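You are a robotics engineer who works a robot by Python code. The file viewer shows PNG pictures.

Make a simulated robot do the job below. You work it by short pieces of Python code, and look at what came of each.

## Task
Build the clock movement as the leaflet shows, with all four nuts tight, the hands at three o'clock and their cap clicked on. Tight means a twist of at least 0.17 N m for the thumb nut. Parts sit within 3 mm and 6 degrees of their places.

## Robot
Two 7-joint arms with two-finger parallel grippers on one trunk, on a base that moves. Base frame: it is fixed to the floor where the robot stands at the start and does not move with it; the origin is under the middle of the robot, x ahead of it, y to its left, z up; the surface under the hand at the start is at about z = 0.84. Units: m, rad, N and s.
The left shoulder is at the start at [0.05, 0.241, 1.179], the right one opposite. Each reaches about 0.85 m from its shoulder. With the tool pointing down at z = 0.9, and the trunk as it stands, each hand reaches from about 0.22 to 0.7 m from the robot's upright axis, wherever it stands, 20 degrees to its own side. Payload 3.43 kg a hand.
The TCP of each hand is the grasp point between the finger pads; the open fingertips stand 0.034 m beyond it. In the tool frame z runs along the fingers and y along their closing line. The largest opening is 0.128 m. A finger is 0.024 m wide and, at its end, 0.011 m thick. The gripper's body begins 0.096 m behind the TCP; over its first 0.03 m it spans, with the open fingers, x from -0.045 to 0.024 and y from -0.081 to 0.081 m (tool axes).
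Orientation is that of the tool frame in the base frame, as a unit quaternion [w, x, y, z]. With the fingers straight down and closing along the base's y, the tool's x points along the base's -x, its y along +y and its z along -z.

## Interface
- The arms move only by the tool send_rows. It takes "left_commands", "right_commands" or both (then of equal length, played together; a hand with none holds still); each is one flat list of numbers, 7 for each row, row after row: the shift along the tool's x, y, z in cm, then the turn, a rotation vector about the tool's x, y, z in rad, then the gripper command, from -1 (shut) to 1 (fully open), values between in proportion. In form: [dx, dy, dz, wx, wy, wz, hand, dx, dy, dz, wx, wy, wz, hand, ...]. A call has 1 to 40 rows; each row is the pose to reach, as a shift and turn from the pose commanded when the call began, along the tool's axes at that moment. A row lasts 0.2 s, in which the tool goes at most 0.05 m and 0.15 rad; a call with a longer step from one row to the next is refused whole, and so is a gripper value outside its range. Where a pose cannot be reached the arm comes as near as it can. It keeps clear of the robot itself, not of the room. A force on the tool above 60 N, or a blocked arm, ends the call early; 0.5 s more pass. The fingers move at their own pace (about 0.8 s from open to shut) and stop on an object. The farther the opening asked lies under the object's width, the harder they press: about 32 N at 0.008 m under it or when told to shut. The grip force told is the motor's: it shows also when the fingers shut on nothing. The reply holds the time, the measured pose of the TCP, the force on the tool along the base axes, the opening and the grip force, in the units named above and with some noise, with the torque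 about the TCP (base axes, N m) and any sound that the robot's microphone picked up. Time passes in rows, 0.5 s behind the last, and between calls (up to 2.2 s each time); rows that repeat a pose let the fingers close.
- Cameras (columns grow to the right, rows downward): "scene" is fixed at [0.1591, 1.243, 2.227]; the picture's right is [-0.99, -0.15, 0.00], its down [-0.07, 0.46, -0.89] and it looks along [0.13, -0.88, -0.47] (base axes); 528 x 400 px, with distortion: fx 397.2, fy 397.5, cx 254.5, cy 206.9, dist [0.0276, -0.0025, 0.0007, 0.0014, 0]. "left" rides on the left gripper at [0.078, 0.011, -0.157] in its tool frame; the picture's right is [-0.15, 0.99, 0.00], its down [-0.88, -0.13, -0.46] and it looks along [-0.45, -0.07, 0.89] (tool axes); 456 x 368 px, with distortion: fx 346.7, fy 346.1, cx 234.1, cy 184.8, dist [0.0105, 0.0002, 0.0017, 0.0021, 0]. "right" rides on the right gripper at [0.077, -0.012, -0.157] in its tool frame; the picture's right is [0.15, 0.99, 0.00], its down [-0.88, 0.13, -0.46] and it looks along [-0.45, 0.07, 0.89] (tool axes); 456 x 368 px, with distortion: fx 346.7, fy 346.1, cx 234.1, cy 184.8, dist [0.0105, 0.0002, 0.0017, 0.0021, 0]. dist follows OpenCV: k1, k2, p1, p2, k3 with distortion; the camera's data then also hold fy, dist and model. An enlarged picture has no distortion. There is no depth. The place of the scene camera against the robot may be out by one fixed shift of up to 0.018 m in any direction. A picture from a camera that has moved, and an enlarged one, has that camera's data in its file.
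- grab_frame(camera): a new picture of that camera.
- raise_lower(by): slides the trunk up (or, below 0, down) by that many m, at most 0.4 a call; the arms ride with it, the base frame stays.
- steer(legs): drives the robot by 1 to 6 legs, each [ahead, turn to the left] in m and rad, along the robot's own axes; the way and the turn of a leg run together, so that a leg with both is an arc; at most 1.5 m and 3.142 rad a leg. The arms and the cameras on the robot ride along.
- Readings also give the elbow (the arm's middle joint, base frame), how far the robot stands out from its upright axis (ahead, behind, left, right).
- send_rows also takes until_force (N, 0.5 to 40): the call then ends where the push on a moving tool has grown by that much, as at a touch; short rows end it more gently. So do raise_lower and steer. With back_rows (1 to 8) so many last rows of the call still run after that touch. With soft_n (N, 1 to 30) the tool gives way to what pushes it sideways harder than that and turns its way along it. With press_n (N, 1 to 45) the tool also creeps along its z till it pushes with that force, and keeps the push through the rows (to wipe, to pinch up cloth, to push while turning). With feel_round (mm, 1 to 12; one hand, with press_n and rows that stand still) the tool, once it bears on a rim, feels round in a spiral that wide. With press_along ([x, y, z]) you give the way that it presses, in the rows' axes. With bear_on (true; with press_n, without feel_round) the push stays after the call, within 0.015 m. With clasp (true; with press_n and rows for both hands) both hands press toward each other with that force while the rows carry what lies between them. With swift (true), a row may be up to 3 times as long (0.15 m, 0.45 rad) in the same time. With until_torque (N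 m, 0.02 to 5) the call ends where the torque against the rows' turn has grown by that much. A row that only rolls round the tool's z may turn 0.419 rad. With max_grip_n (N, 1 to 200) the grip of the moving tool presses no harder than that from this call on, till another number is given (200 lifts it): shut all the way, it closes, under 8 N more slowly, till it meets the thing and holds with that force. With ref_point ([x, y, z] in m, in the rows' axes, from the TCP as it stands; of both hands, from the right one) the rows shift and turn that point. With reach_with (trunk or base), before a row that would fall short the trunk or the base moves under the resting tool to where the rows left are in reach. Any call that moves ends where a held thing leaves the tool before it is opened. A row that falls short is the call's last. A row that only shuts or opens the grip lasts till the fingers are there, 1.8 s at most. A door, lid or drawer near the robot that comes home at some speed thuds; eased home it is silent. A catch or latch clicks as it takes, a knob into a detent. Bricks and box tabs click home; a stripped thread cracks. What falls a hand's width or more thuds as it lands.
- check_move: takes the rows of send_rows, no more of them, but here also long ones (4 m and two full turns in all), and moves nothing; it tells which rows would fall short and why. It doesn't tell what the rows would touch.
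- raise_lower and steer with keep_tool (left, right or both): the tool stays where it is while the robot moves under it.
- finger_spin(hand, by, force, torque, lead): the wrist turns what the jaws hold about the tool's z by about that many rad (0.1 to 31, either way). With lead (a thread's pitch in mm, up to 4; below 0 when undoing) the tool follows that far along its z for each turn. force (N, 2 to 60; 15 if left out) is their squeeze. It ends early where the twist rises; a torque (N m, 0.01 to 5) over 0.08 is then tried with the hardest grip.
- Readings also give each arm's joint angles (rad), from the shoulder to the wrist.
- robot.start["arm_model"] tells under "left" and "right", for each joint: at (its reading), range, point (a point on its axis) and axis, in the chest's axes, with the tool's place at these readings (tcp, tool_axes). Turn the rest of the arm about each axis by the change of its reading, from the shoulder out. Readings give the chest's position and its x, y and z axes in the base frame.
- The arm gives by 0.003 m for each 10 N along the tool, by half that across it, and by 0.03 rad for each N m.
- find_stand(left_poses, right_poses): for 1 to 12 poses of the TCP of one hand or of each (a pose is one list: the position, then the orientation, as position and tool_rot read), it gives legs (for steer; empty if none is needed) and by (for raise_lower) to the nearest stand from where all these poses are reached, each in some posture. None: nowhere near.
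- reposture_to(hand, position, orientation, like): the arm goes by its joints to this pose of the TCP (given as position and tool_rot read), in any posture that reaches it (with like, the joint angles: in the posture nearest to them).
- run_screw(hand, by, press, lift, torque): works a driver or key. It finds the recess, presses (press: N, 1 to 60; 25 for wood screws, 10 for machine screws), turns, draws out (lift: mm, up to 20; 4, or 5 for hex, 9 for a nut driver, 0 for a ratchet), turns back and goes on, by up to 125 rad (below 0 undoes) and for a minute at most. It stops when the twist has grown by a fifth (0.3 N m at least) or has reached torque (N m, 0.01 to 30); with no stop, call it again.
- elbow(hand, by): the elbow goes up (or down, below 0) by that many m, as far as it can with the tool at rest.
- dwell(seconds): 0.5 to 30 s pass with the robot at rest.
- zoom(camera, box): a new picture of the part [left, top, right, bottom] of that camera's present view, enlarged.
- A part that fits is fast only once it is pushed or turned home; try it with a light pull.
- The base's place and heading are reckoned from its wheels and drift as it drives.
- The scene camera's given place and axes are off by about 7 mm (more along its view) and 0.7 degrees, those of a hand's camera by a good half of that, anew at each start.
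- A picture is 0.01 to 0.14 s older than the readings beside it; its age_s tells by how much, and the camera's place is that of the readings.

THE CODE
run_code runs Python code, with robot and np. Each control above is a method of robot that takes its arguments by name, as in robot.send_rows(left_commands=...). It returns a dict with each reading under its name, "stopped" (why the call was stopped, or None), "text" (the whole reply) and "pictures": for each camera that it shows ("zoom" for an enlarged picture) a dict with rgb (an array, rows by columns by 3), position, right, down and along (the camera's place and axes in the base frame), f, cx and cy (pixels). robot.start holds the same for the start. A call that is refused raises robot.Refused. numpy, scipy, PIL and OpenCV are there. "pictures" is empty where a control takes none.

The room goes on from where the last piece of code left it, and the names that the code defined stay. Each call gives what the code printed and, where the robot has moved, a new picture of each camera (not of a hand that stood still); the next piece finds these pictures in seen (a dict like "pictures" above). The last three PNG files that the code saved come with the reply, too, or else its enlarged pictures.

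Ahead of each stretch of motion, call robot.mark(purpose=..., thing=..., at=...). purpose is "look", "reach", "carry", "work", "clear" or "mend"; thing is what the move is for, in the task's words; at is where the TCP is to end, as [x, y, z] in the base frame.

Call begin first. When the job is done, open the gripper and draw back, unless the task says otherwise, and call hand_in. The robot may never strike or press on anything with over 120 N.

Request:
begin()

```text
The code runs in /workdir/runs/start0.
clock: 0.0
left_position: [0.3721, -0.0086, 1.1307]
left_tool_rot: [0.0, 0.0, 1.0, -0.001]
left_force: [-0.2, -0.3, 0.0]
left_ft_torque: [-0.01, 0.01, 0.0]
left_opening: 0.128
left_grasp_force: 0.1
left_joint angles: [2.105, 0.206, -1.576, 1.623, 2.098, -1.644, 1.435]
left_elbow: [0.3155, 0.2842, 1.3356]
right_position: [0.3207, -0.3943, 1.1611]
right_tool_rot: [0.0, 0.0, 1.0, 0.0]
right_force: [0.0, 0.6, -0.4]
right_ft_torque: [0.0, 0.0, -0.01]
right_opening: 0.1279
right_grasp_force: 0.1
right_joint angles: [-0.061, 1.915, 0.583, 1.93, -1.042, 1.895, -2.58]
right_elbow: [0.0709, -0.5308, 1.2907]
trunk travel left (down, up): [-0.35, 0.051]
robot x, y, heading: [-0.0005, -0.001, 0.004]
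stands out: [0.417, 0.28, 0.336, 0.599]
chest position: [0.0005, -0.0004, 1.1784]
chest axes: [[1.0, 0.0, 0.0], [0.0, 1.0, 0.0], [0.0, 0.0, 1.0]]
at 0 s; pictures: scene, right, left
```

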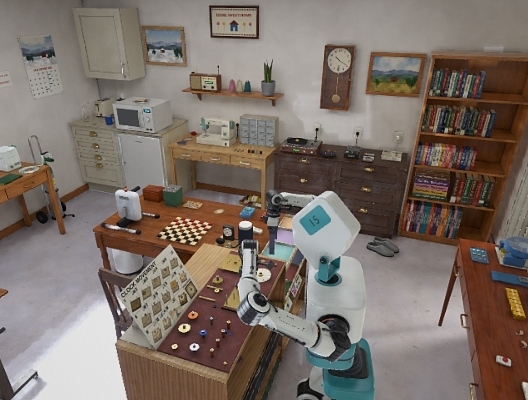

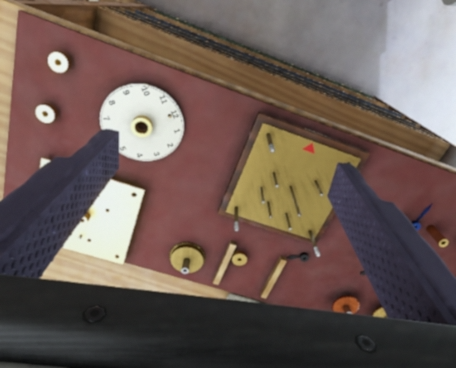

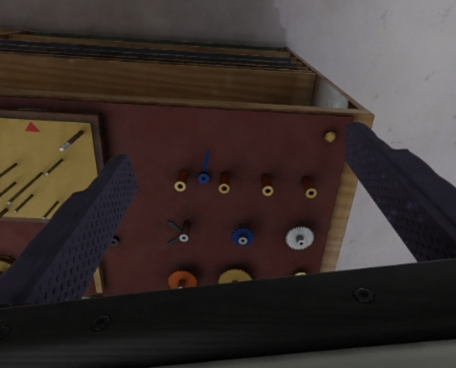

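```python
import json
from PIL import Image
print({k:(v if k not in('pictures','text') else '...') for k,v in robot.start.items()})
for c,p in robot.start['pictures'].items():
    print(c,{k:v for k,v in p.items() if k!='rgb'})
r=robot.zoom(camera='scene',box=[110,240,210,355])
print(r['text'])
r=robot.zoom(camera='scene',box=[150,230,300,380])
```

```text
{'stopped': None, 'text': '...', 'clock': 0.0, 'left_position': [0.3721, -0.0086, 1.1307], 'left_tool_rot': [0.0, 0.0, 1.0, -0.001], 'left_force': [-0.2, -0.3, 0.0], 'left_ft_torque': [-0.01, 0.01, 0.0], 'left_opening': 0.128, 'left_grasp_force': 0.1, 'left_joint angles': [2.105, 0.206, -1.576, 1.623, 2.098, -1.644, 1.435], 'left_elbow': [0.3155, 0.2842, 1.3356], 'right_position': [0.3207, -0.3943, 1.1611], 'right_tool_rot': [0.0, 0.0, 1.0, 0.0], 'right_force': [0.0, 0.6, -0.4], 'right_ft_torque': [0.0, 0.0, -0.01], 'right_opening': 0.1279, 'right_grasp_force': 0.1, 'right_joint angles': [-0.061, 1.915, 0.583, 1.93, -1.042, 1.895, -2.58], 'right_elbow': [0.0709, -0.5308, 1.2907], 'trunk travel left (down, up)': [-0.35, 0.051], 'robot x, y, heading': [-0.0005, -0.001, 0.004], 'stands out': [0.417, 0.28, 0.336, 0.599], 'chest position': [0.0005, -0.0004, 1.1784], 'chest axes': [[1.0, 0.0, 0.0], [0.0, 1.0, 0.0], [0.0, 0.0, 1.0]], 'pictures': '...', 'arm_model': {'left': {'at': [2.10399, 0.20595, -1.57638, 1.62263, 2.09789, -1.64462, 1.43484], 'range': [[-1.15192, 2.96706], [-0.40143, 2.56563], [-2.56563, 2.56563], [0.03491, 2.51327], [-2.86234, 2.86234], [-2.00713, 2.00713], [-3.00197, 3.00197]], 'point': [[0.05, 0.1768, 0.0], [0.05, 0.2412, 0.0], [0.1284, 0.2602, 0.0463], [0.3149, 0.285, 0.1562], [0.3449, 0.1932, 0.1733], [0.3724, -0.0084, 0.1882], [0.3724, -0.0084, 0.1332]], 'axis': [[0.0, -1.0, 0.0], [-0.5083, 0.0, 0.8612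], [-0.843, -0.2045, -0.4976], [0.5073, 0.0054, -0.8617], [-0.135, 0.9881, -0.0732], [-0.9908, -0.1354, -0.0004], [-0.0003, -0.0005, 1.0]], 'slides': [False, False, False, False, False, False, False], 'tcp': [0.3725, -0.0083, -0.0478], 'tool_axes': [[-1.0, 0.0001, -0.0003], [0.0001, 1.0, 0.0005], [0.0003, 0.0005, -1.0]]}, 'right': {'at': [-0.06126, 1.91515, 0.58329, 1.93103, -1.04126, 1.89543, -2.57977], 'range': [[-1.15192, 2.96706], [-0.40143, 2.56563], [-2.56563, 2.56563], [0.03491, 2.51327], [-2.86234, 2.86234], [-2.00713, 2.00713], [-3.00197, 3.00197]], 'point': [[0.05, -0.1767, 0.0], [0.05, -0.2411, 0.0], [0.0519, -0.3287, 0.0313], [0.0737, -0.5292, 0.1138], [0.1572, -0.497, 0.1539], [0.3208, -0.3938, 0.2187], [0.3207, -0.3939, 0.1637]], 'axis': [[0.0, -1.0, 0.0], [-0.9981, 0.0, 0.0611], [0.0206, -0.9413, 0.3369], [-0.5018, 0.2817, 0.8179], [0.802, 0.5059, 0.3178], [-0.5333, 0.846, -0.0009], [-0.0006, -0.0014, -1.0]], 'slides': [False, False, False, False, False, False, False], 'tcp': [0.3206, -0.3941, -0.0173], 'tool_axes': [[-1.0, -0.0006, 0.0006], [-0.0006, 1.0, -0.0014], [-0.0006, -0.0014, -1.0]]}}}
scene {'position': array([0.1591, 1.243 , 2.227 ]), 'right': array([-0.9894, -0.1455,  0.    ]), 'down': array([-0.0677,  0.4606, -0.885 ]), 'along': array([ 0.1287, -0.8756, -0.4655]), 'f': 397.2, 'cx': 254.5, 'cy': 206.9, 'fy': 397.5, 'dist': array([ 0.0276, -0.0025,  0.0007,  0.0014,  0.    ]), 'model': 'radial', 'age_s': 0.121}
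right {'position': array([ 0.2431, -0.4048,  1.3196]), 'right': array([-1.469e-01,  9.891e-01, -6.000e-04]), 'down': array([0.8818, 0.1312, 0.4529]), 'along': array([ 0.448 ,  0.0659, -0.8916]), 'f': 346.7, 'cx': 234.1, 'cy': 184.8, 'fy': 346.1, 'dist': array([0.0105, 0.0002, 0.0017, 0.0021, 0.    ]), 'model': 'radial', 'age_s': 0.126}
left {'position': array([0.2953, 0.002 , 1.2884]), 'right': array([1.461e-01, 9.893e-01, 1.000e-04]), 'down': array([ 0.8807, -0.1301,  0.4555]), 'along': array([ 0.4507, -0.0665, -0.8902]), 'f': 346.7, 'cx': 234.1, 'cy': 184.8, 'fy': 346.1, 'dist': array([0.0105, 0.0002, 0.0017, 0.0021, 0.    ]), 'model': 'radial', 'age_s': 0.127}
3.49 times; it has an f, cx and cy of its own
at 0 s; pictures: 002_zoom.png, 003_zoom.png
```

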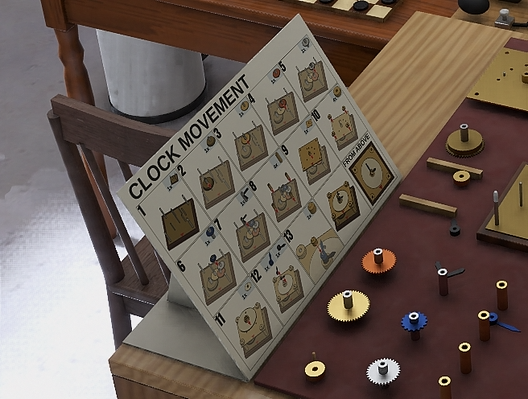

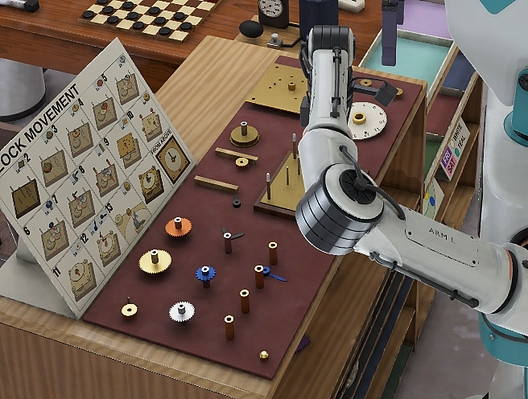

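```python
import cv2, os
def Z(cam,box):
    r=robot.zoom(camera=cam,box=box)
    return r['pictures']['zoom']
def save(img,name): Image.fromarray(np.ascontiguousarray(img)).save(name)
a=Z('scene',[125,265,185,310]); print(a['rgb'].shape,{k:v for k,v in a.items() if k!='rgb'})
b=Z('scene',[130,295,200,348])
c=Z('scene',[150,245,210,290])
```

```text
(399, 528, 3) {'position': array([0.1591, 1.243 , 2.227 ]), 'right': array([-0.9894, -0.1455,  0.    ]), 'down': array([-0.0677,  0.4606, -0.885 ]), 'along': array([ 0.1287, -0.8756, -0.4655]), 'f': 3502.9, 'cx': 1139.4, 'cy': -508.6, 'age_s': 0.121}
at 0 s; pictures: 004_zoom.png, 005_zoom.png, 006_zoom.png
```

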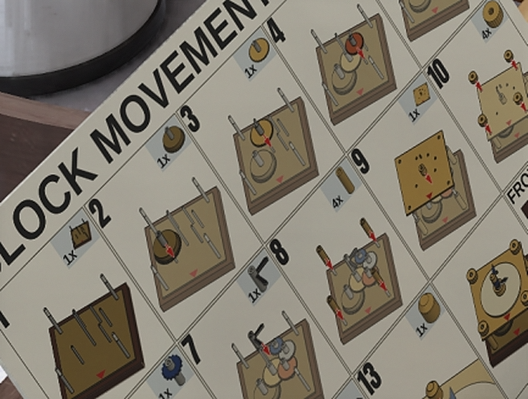

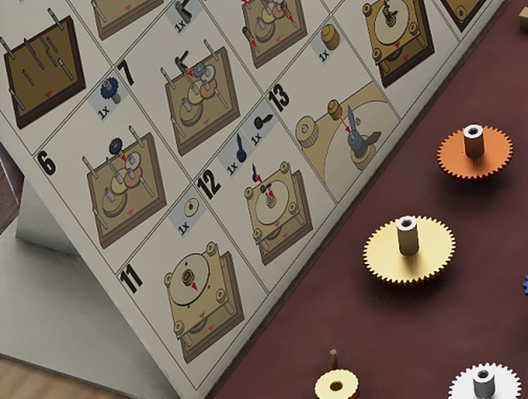

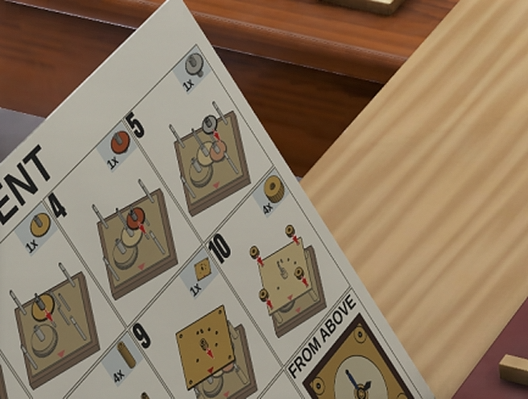

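```python
def ray(p,u,v):
    u=np.asarray(u,float);v=np.asarray(v,float)
    x=(u-p['cx'])/p['f']; y=(v-p['cy'])/p.get('fy',p['f'])
    if 'dist' in p and p['dist'] is not None:
        K=np.eye(3); 
        xy=cv2.undistortPoints(np.stack([x,y],-1).reshape(-1,1,2),K,np.array(p['dist'])).reshape(x.shape+(2,))
        x=xy[...,0];y=xy[...,1]
    d=x[...,None]*np.array(p['right'])+y[...,None]*np.array(p['down'])+np.array(p['along'])
    return d
def hit(p,u,v,z):
    d=ray(p,u,v); o=np.array(p['position'])
    t=(z-o[2])/d[...,2]
    return o+t[...,None]*d
def proj(p,P):
    P=np.asarray(P,float)-np.array(p['position'])
    zc=P@np.array(p['along']); x=P@np.array(p['right'])/zc; y=P@np.array(p['down'])/zc
    if 'dist' in p and p['dist'] is not None:
        k1,k2,p1,p2,k3=p['dist']; r2=x*x+y*y; s=1+k1*r2+k2*r2*r2+k3*r2**3
        x,y=x*s+2*p1*x*y+p2*(r2+2*x*x), y*s+p1*(r2+2*y*y)+2*p2*x*y
    return np.stack([x*p['f']+p['cx'],y*p.get('fy',p['f'])+p['cy']],-1)
L0=Z('scene',[110,240,210,355])
S0=robot.start['pictures']['scene']
# corners in L0
cn=np.array([[116,193],[299,14],[402,178],[250,381]],float)
dirs=ray(L0,cn[:,0],cn[:,1])
nx=np.stack([dirs@S0['right']/(dirs@S0['along']),dirs@S0['down']/(dirs@S0['along'])],-1)
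W,H=2000,1400
Hm=cv2.getPerspectiveTransform(np.float32([[0,0],[W,0],[W,H],[0,H]]),np.float32(nx))
gx,gy=np.meshgrid(np.arange(W),np.arange(H))
q=cv2.perspectiveTransform(np.stack([gx,gy],-1).astype(np.float32).reshape(-1,1,2),Hm).reshape(H,W,2)
acc=np.zeros((H,W,3));wt=np.zeros((H,W))
for y0 in range(240,350,28):
  for x0 in range(112,200,36):
    p=Z('scene',[x0,y0,x0+56,y0+42])
    mx=(q[...,0]*p['f']+p['cx']).astype(np.float32);my=(q[...,1]*p['f']+p['cy']).astype(np.float32)
    im=cv2.remap(p['rgb'],mx,my,cv2.INTER_CUBIC)
    h,w=p['rgb'].shape[:2]
    m=np.clip(np.minimum(np.minimum(mx,w-1-mx),np.minimum(my,h-1-my))-3,0,30)
    acc+=im*m[...,None];wt+=m
LF=np.clip(acc/np.maximum(wt,1e-6)[...,None]*1.5,0,255).astype(np.uint8)
save(LF,'leaf.png')
```

```text
at 0 s; pictures: leaf.png
```

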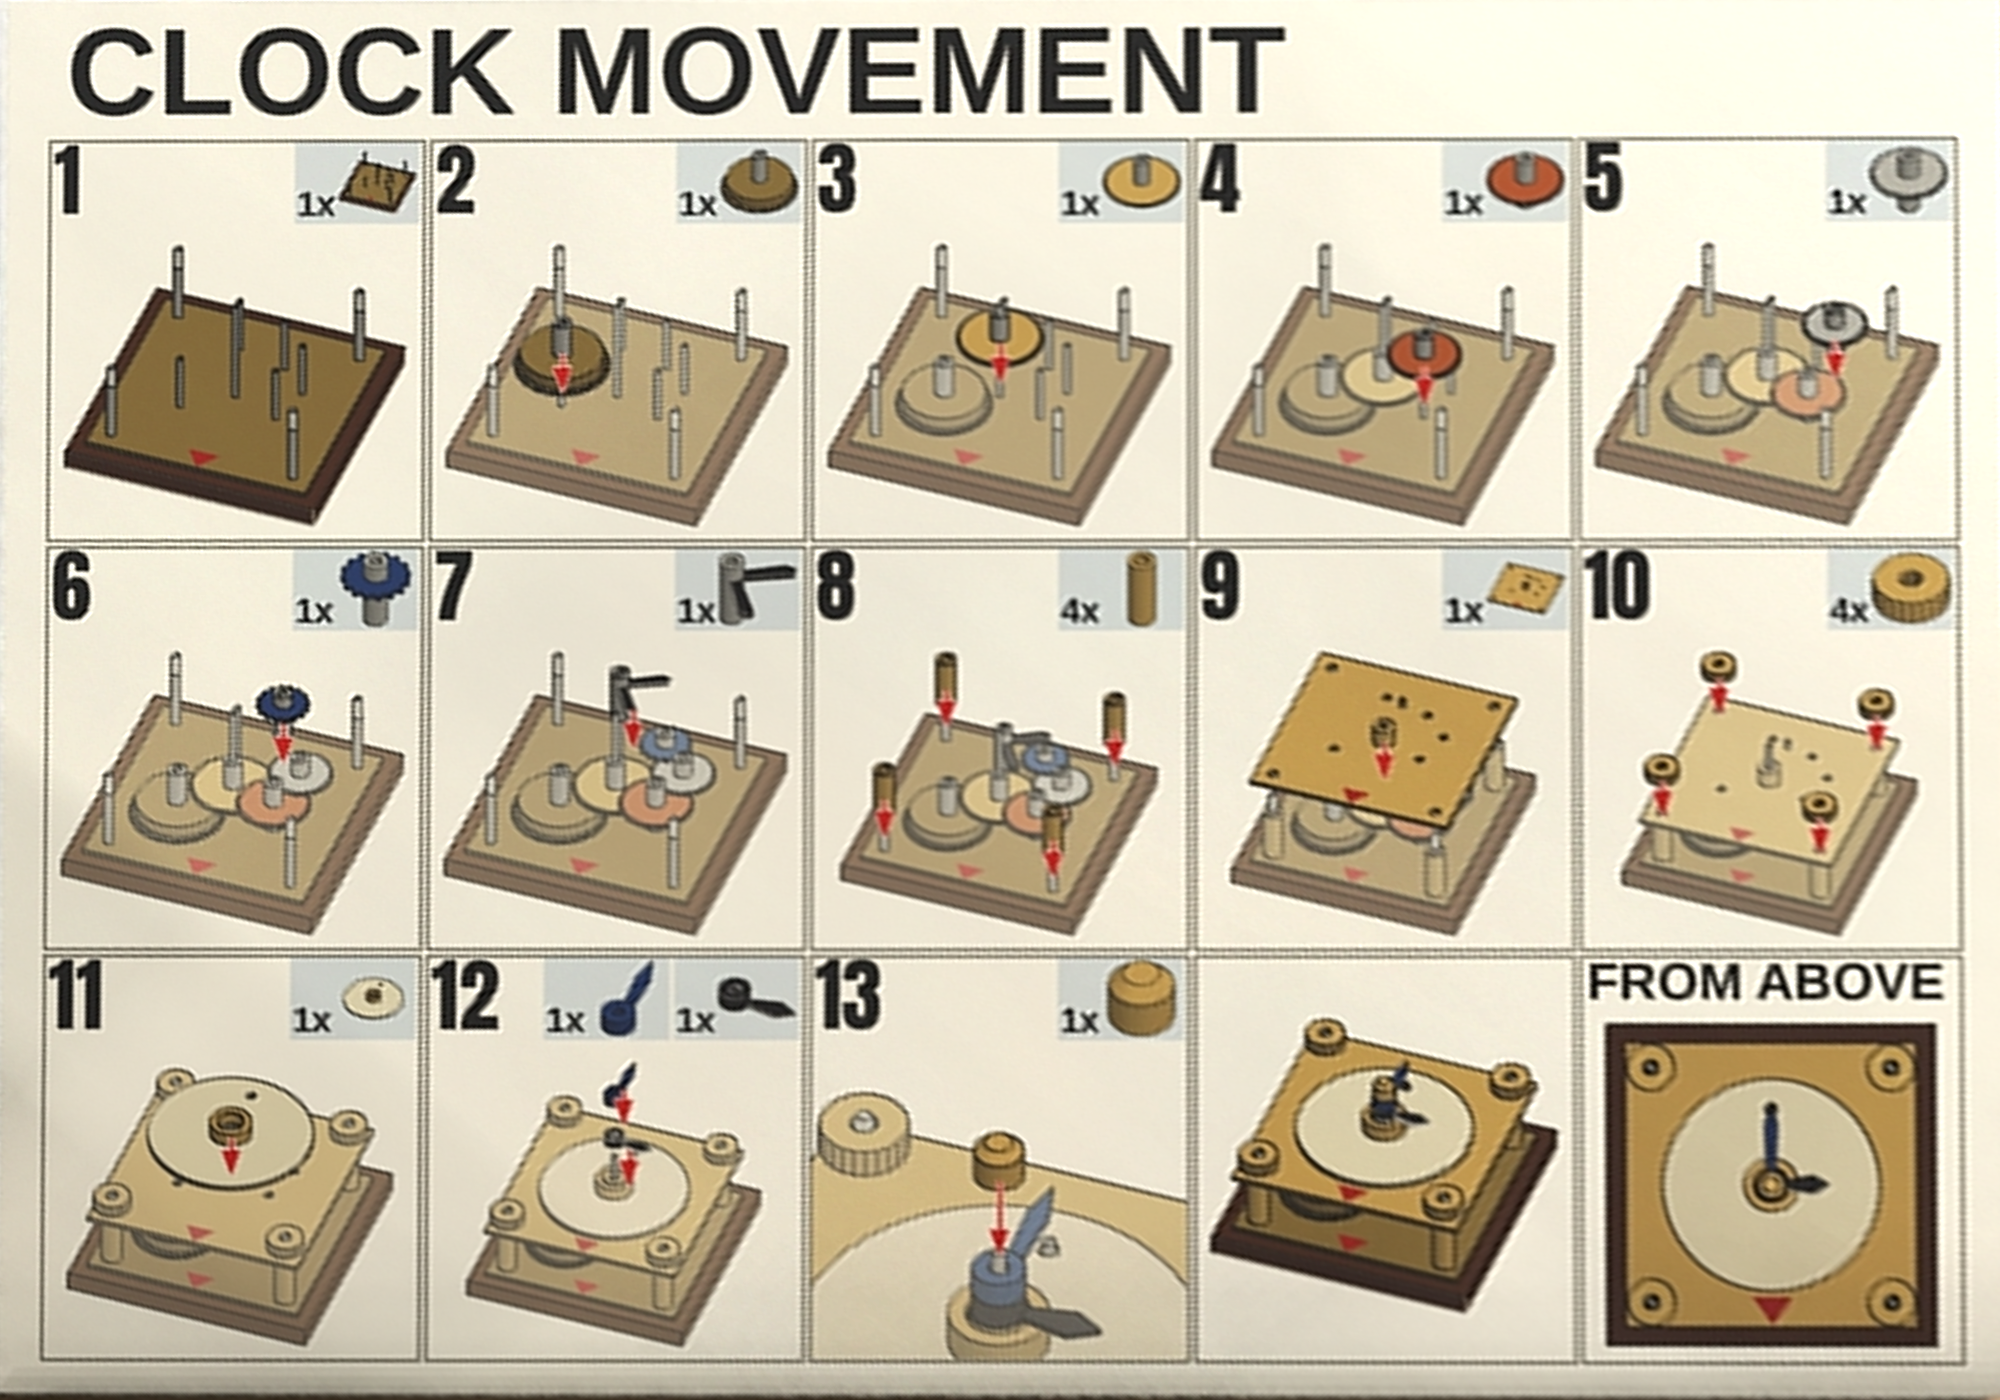

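```python
def mosaic(cam,box,scale=4.0,tile=None):
    # undistorted mosaic, returns a pic dict
    x0,y0,x1,y1=box
    base=robot.grab_frame(camera=cam)['pictures'][cam]
    Wc,Hc=(528,400) if cam=='scene' else (456,368)
    tw,th=Wc/scale,Hc/scale
    f=base['f']*scale
    out=dict(position=base['position'],right=base['right'],down=base['down'],along=base['along'],f=f,cx=(base['cx']-x0)*scale,cy=(base['cy']-y0)*scale)
    Wo,Ho=int((x1-x0)*scale),int((y1-y0)*scale)
    gx,gy=np.meshgrid(np.arange(Wo),np.arange(Ho))
    qx=(gx-out['cx'])/f;qy=(gy-out['cy'])/f
    acc=np.zeros((Ho,Wo,3));wt=np.zeros((Ho,Wo))
    nx=max(1,int(np.ceil(((x1-x0)-tw)/(tw*0.88)))+1);ny=max(1,int(np.ceil(((y1-y0)-th)/(th*0.88)))+1)
    poses=[]
    for yy in (np.linspace(y0,y1-th,ny) if ny>1 else [(y0+y1-th)/2]):
        for xx in (np.linspace(x0,x1-tw,nx) if nx>1 else [(x0+x1-tw)/2]):
            xx=min(max(xx,0),Wc-tw);yy_=min(max(yy,0),Hc-th)
            p=Z(cam,[int(round(xx)),int(round(yy_)),int(round(xx+tw)),int(round(yy_+th))])
            poses.append(p)
            mx=(qx*p['f']+p['cx']).astype(np.float32);my=(qy*p['f']+p['cy']).astype(np.float32)
            im=cv2.remap(p['rgb'],mx,my,cv2.INTER_CUBIC,borderMode=cv2.BORDER_REPLICATE)
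            h,w=p['rgb'].shape[:2]
            m=np.clip(np.minimum(np.minimum(mx,w-1-mx),np.minimum(my,h-1-my))+1,0,20)
            acc+=im*m[...,None];wt+=m
    out['rgb']=np.clip(acc/np.maximum(wt,1e-6)[...,None],0,255).astype(np.uint8)
    for k in('position','right','down','along'):
        out[k]=np.mean([p[k] for p in poses],0)
    out['spread']=np.std([p['position'] for p in poses],0),np.std([p['along'] for p in poses],0)
    return out
MR=mosaic('right',[0,20,456,330],4); save(MR['rgb'],'mr.png'); print(MR['spread'])
ML=mosaic('left',[0,90,400,310],4); save(np.clip(ML['rgb']*1.6,0,255).astype(np.uint8),'ml.png')
MS=mosaic('scene',[160,240,290,375],6); save(MS['rgb'],'ms.png')
```

```text
(array([2.77555756e-17, 5.55111512e-17, 2.22044605e-16]), array([2.22044605e-16, 0.00000000e+00, 2.22044605e-16]))
at 0 s; pictures: mr.png, ml.png, ms.png
```

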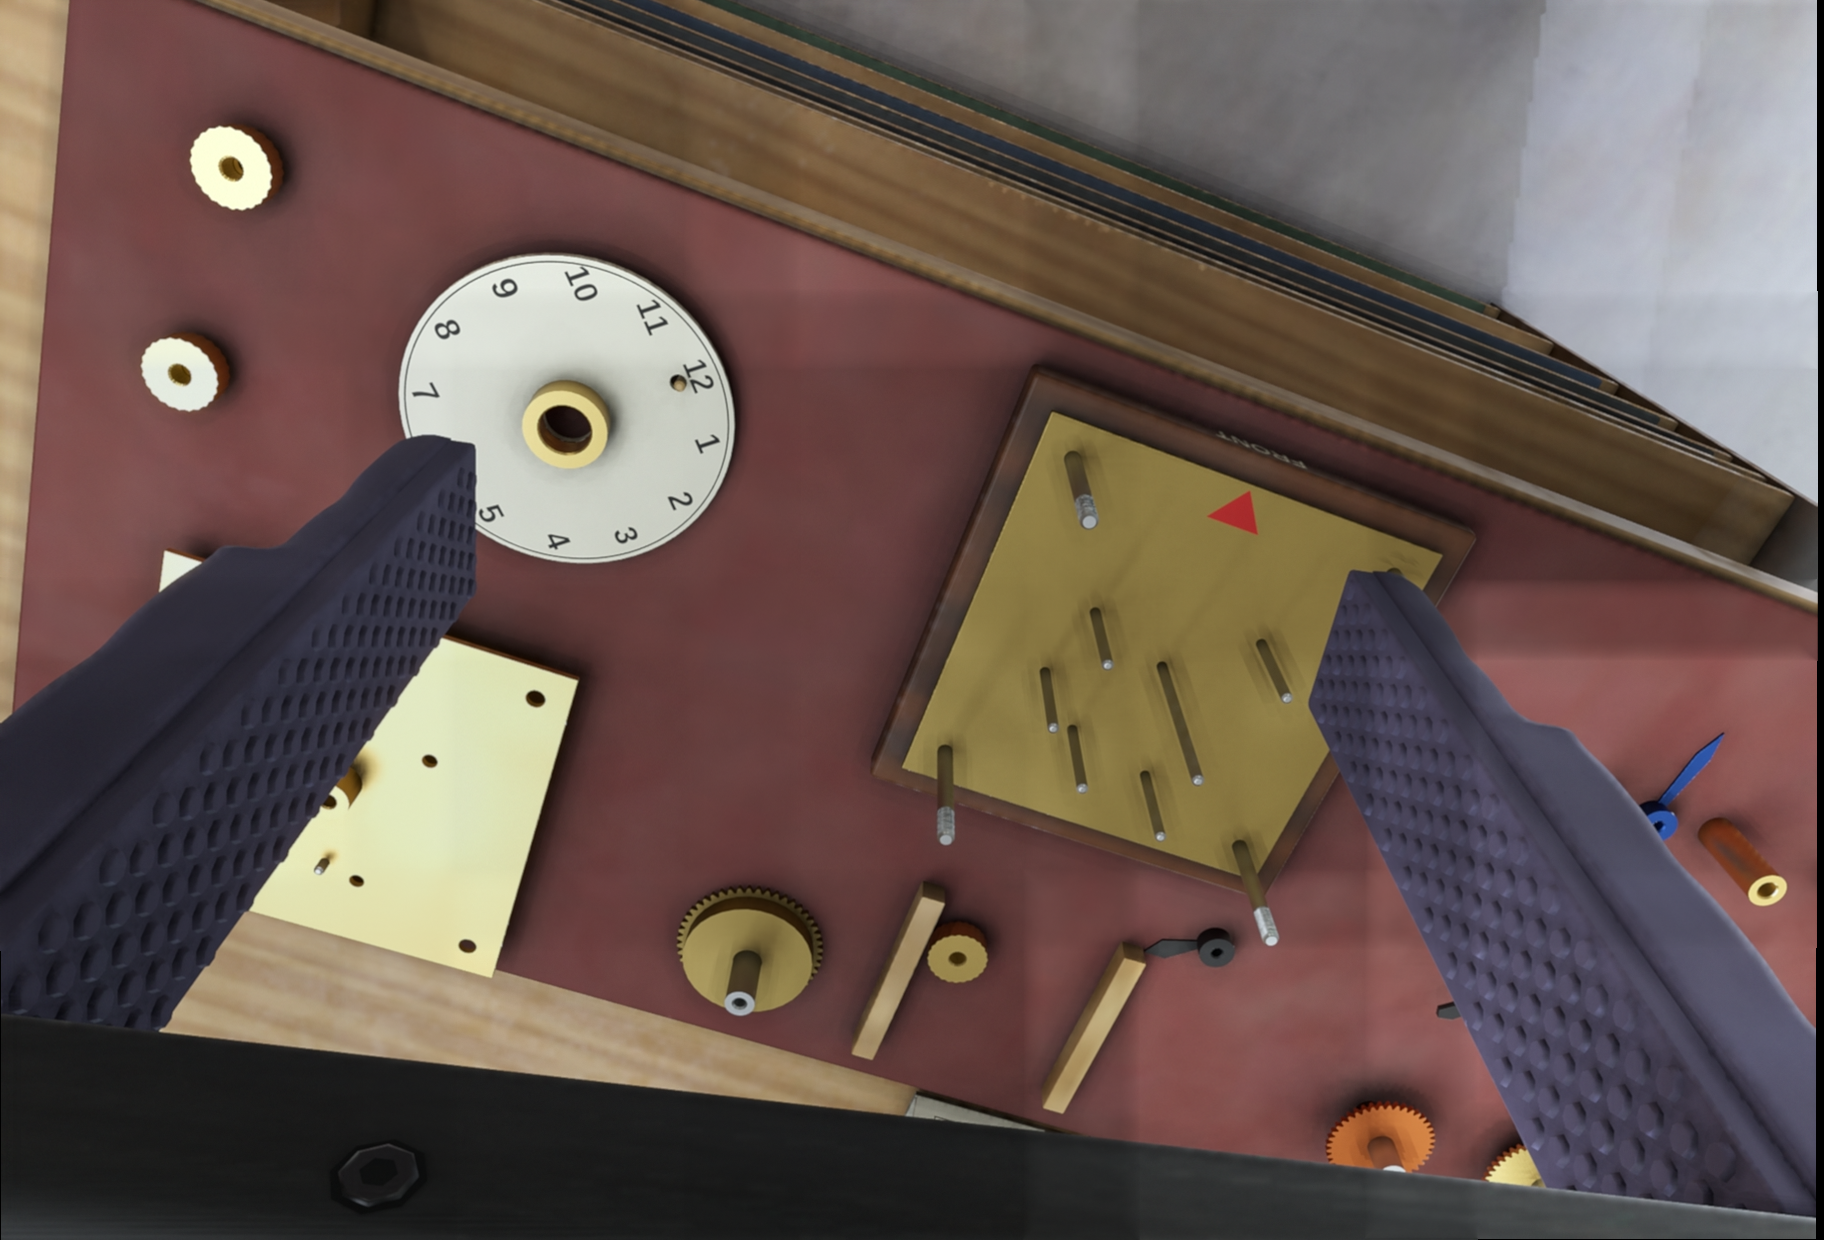

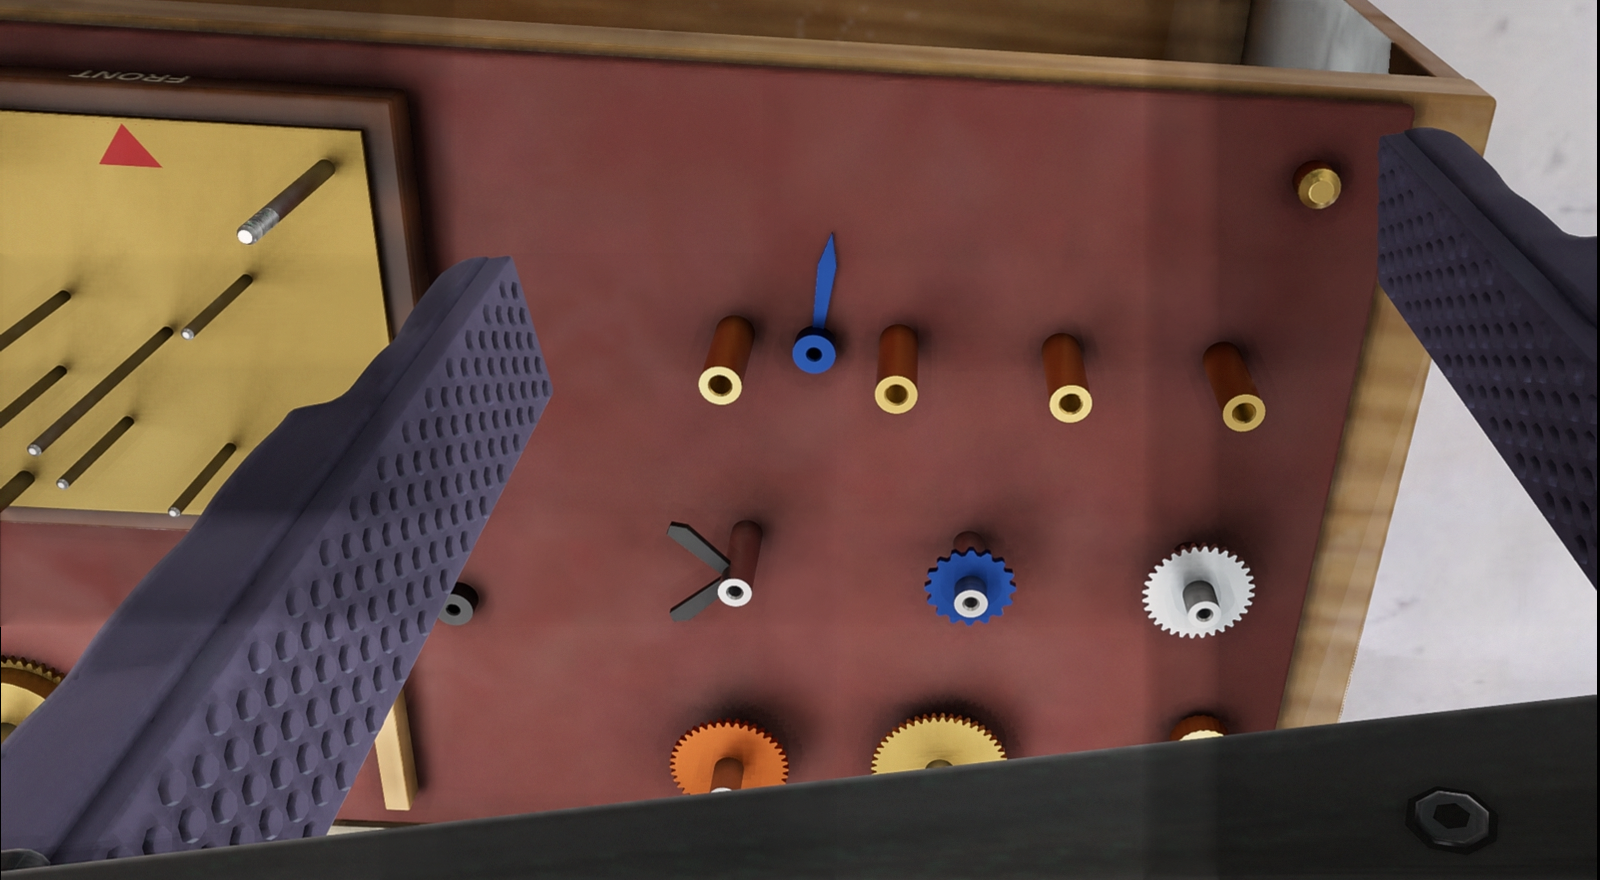

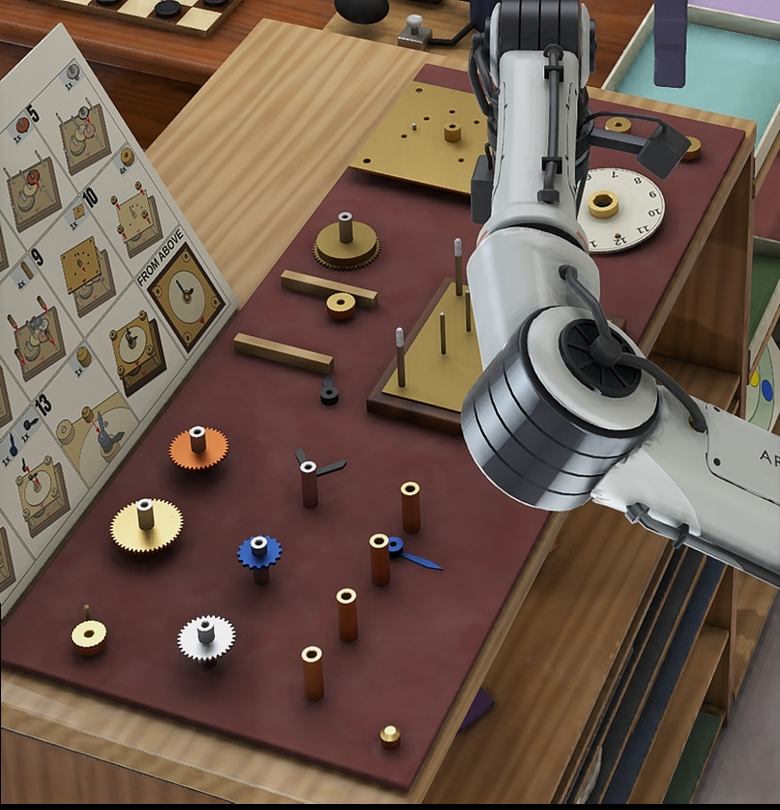

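```python
np.set_printoptions(precision=4,suppress=True,linewidth=160)
def tri(obs):
    A=np.zeros((3,3));b=np.zeros(3);L=[]
    for p,u,v in obs:
        d=ray(p,u,v);d=d/np.linalg.norm(d);o=np.array(p['position'])
        M=np.eye(3)-np.outer(d,d);A+=M;b+=M@o;L.append((M,o))
    X=np.linalg.solve(A,b)
    return X,np.array([np.linalg.norm(M@(X-o)) for M,o in L])
pts={
'barrelpin_b':[(MR,1262,643),(ML,247,279)],'barrelpin_t':[(MR,1286,697),(ML,188,333)],
'cen_b':[(MR,1162,665),(ML,167,331)],'cen_t':[(MR,1198,779),(ML,34,450)],
'third_b':[(MR,1095,611),(ML,65,296)],'fourth_b':[(MR,1046,671),(ML,62,370)],
'esc_b':[(MR,1073,729),(ML,129,421)],'esc_t':[(MR,1082,788),(ML,63,484)],
'anc_b':[(MR,1146,774),(ML,231,447)],'anc_t':[(MR,1160,835),(ML,174,512)],
'tri_tip':[(MR,1250,491),(ML,122,124)],'plate_FL':[(MR,1442,554),(ML,361,131)],
'sp1_t':[(MR,1767,889),(ML,720,385)],'min_t':[(MR,1660,824),(ML,814,354)],'min_tip':[(MR,1723,733),(ML,833,233)],
'hour_t':[(MR,1216,952),(ML,454,609)],
}
for k,o in pts.items(): print(k,*tri(o))
print('with scene')
for k,o in {'sp1_t':[(MS,410,488),(ML,720,385)],'sp2':[(MS,379,541),(ML,896,394)],'sp3':[(MS,346,595),(ML,1070,403)],'sp4':[(MS,312,654),(ML,1244,412)],
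 'anchor':[(MS,308,467),(ML,735,592)],'blue':[(MS,259,541),(ML,970,602)],'silver':[(MS,206,624),(ML,1204,613)],'cap':[(MS,390,731),(ML,1321,190)],
 'barrel':[(MS,345,216),(MR,739,1002)],'nutM':[(MS,341,302),(MR,957,958)],'dial':[(MS,602,199),(MR,565,424)],'BR':[(MS,458,241),(MR,946,838)],'BL':[(MS,399,331),(MR,1271,939)],
 'nutR':[(MS,617,123),(MR,180,374)],'platecorner':[(MS,350,163),(MR,492,977)],'hour':[(MS,329,392),(MR,1216,952)],'hourL':[(MS,329,392),(ML,454,609)]}.items(): print(k,*tri(o))
```

```text
barrelpin_b [ 0.4449 -0.2533  0.8612] [0.0039 0.0039]
barrelpin_t [ 0.4454 -0.2536  0.9022] [0.0038 0.0038]
cen_b [ 0.4593 -0.2876  0.861 ] [0.0039 0.0039]
cen_t [ 0.46   -0.2876  0.9402] [0.0035 0.0035]
third_b [ 0.4417 -0.3165  0.8608] [0.0036 0.0036]
fourth_b [ 0.4682 -0.3297  0.8608] [0.0038 0.0038]
esc_b [ 0.4909 -0.3151  0.8608] [0.004 0.004]
esc_t [ 0.4914 -0.3155  0.9022] [0.0038 0.0038]
anc_b [ 0.5063 -0.2834  0.8609] [0.004 0.004]
anc_t [ 0.507  -0.2839  0.9021] [0.0037 0.0037]
tri_tip [ 0.388  -0.2723  0.8617] [0.0038 0.0038]
plate_FL [ 0.4014 -0.1985  0.8609] [0.0037 0.0037]
sp1_t [ 0.4734 -0.0872  0.9361] [0.0063 0.0063]
min_t [ 0.5044 -0.0722  0.852 ] [0.0038 0.0038]
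min_tip [ 0.4638 -0.0585  0.8447] [0.0042 0.0042]
hour_t [ 0.5945 -0.2324  0.8497] [0.0044 0.0044]
with scene
sp1_t [ 0.4761 -0.0908  0.9165] [0.0001 0.0001]
sp2 [ 0.4894 -0.0392  0.9112] [0.0001 0.0001]
sp3 [0.5023 0.0134 0.908 ] [0.0001 0.0001]
sp4 [0.5149 0.0674 0.9047] [0.0002 0.0002]
anchor [ 0.5584 -0.1054  0.9103] [0.0025 0.0025]
blue [ 0.5771 -0.0287  0.9061] [0.0026 0.0026]
silver [0.5961 0.0503 0.9013] [0.0019 0.0019]
cap [0.4541 0.1    0.8755] [0.002 0.002]
barrel [ 0.6065 -0.4269  0.9053] [0.0014 0.0014]
nutM [ 0.5931 -0.3437  0.8783] [0.0028 0.0028]
dial [ 0.3871 -0.501   0.8939] [0.0044 0.0044]
BR [ 0.4929 -0.3634  0.9416] [0.0039 0.0039]
BL [ 0.5203 -0.2465  0.9372] [0.0041 0.0041]
nutR [ 0.3881 -0.6188  0.8956] [0.0042 0.0042]
platecorner [ 0.6246 -0.5257  0.8885] [0.0001 0.0001]
hour [ 0.5799 -0.2393  0.8706] [0.0035 0.0035]
hourL [ 0.568  -0.2136  0.8875] [0.0039 0.0039]
at 0 s; pictures: none, as the robot has not moved
```

```python
import time
r=robot.grab_frame(camera='right'); print({k:v for k,v in r.items() if k!='pictures'}); print({k:v for k,v in r['pictures']['right'].items() if k!='rgb'})
print([m for m in dir(robot) if not m.startswith('_')])
def zc(cam,u,v,s=6):
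    Wc,Hc=(528,400) if cam=='scene' else (456,368)
    w,h=Wc/s,Hc/s
    x0=int(round(min(max(u-w/2,0),Wc-w)));y0=int(round(min(max(v-h/2,0),Hc-h)))
    return Z(cam,[x0,y0,int(x0+round(w)),int(y0+round(h))])
def sheet(ims,name,cols=3,gain=1):
    h=max(i.shape[0] for i in ims);w=max(i.shape[1] for i in ims)
    rows=(len(ims)+cols-1)//cols
    o=np.zeros((rows*h,cols*w,3),np.uint8)
    for k,i in enumerate(ims): o[k//cols*h:k//cols*h+i.shape[0],k%cols*w:k%cols*w+i.shape[1]]=np.clip(i*float(gain),0,255)
    save(o,name)
sheet([zc('left',204,172,12)['rgb'],zc('left',330,137,12)['rgb'],zc('left',178,232,12)['rgb'],zc('right',300,257,12)['rgb'],zc('right',236,220,12)['rgb'],zc('right',85,230,10)['rgb'],zc('right',187,258,9)['rgb'],zc('right',58,62,12)['rgb'],zc('right',155,122,8)['rgb']],'s1.png',gain=1.3)
sheet([zc('scene',175,345,14)['rgb'],zc('scene',195,345,14)['rgb'],zc('scene',186,325,14)['rgb'],zc('scene',232,262,10)['rgb'],zc('scene',222,328,12)['rgb'],zc('scene',217,285,12)['rgb']],'s2.png',gain=1.3)
save(LF[540:960,420:1200].repeat(2,0).repeat(2,1),'s3.png')
```

```text
{'stopped': None, 'text': 'taken', 'taken': ''}
{'position': array([ 0.2431, -0.4048,  1.3196]), 'right': array([-0.1469,  0.9891, -0.0006]), 'down': array([0.8818, 0.1312, 0.4529]), 'along': array([ 0.448 ,  0.0659, -0.8916]), 'f': 346.7, 'cx': 234.1, 'cy': 184.8, 'fy': 346.1, 'dist': array([0.0105, 0.0002, 0.0017, 0.0021, 0.    ]), 'model': 'radial', 'age_s': 0.126}
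['Refused', 'start']
at 0 s; pictures: s1.png, s2.png, s3.png
```

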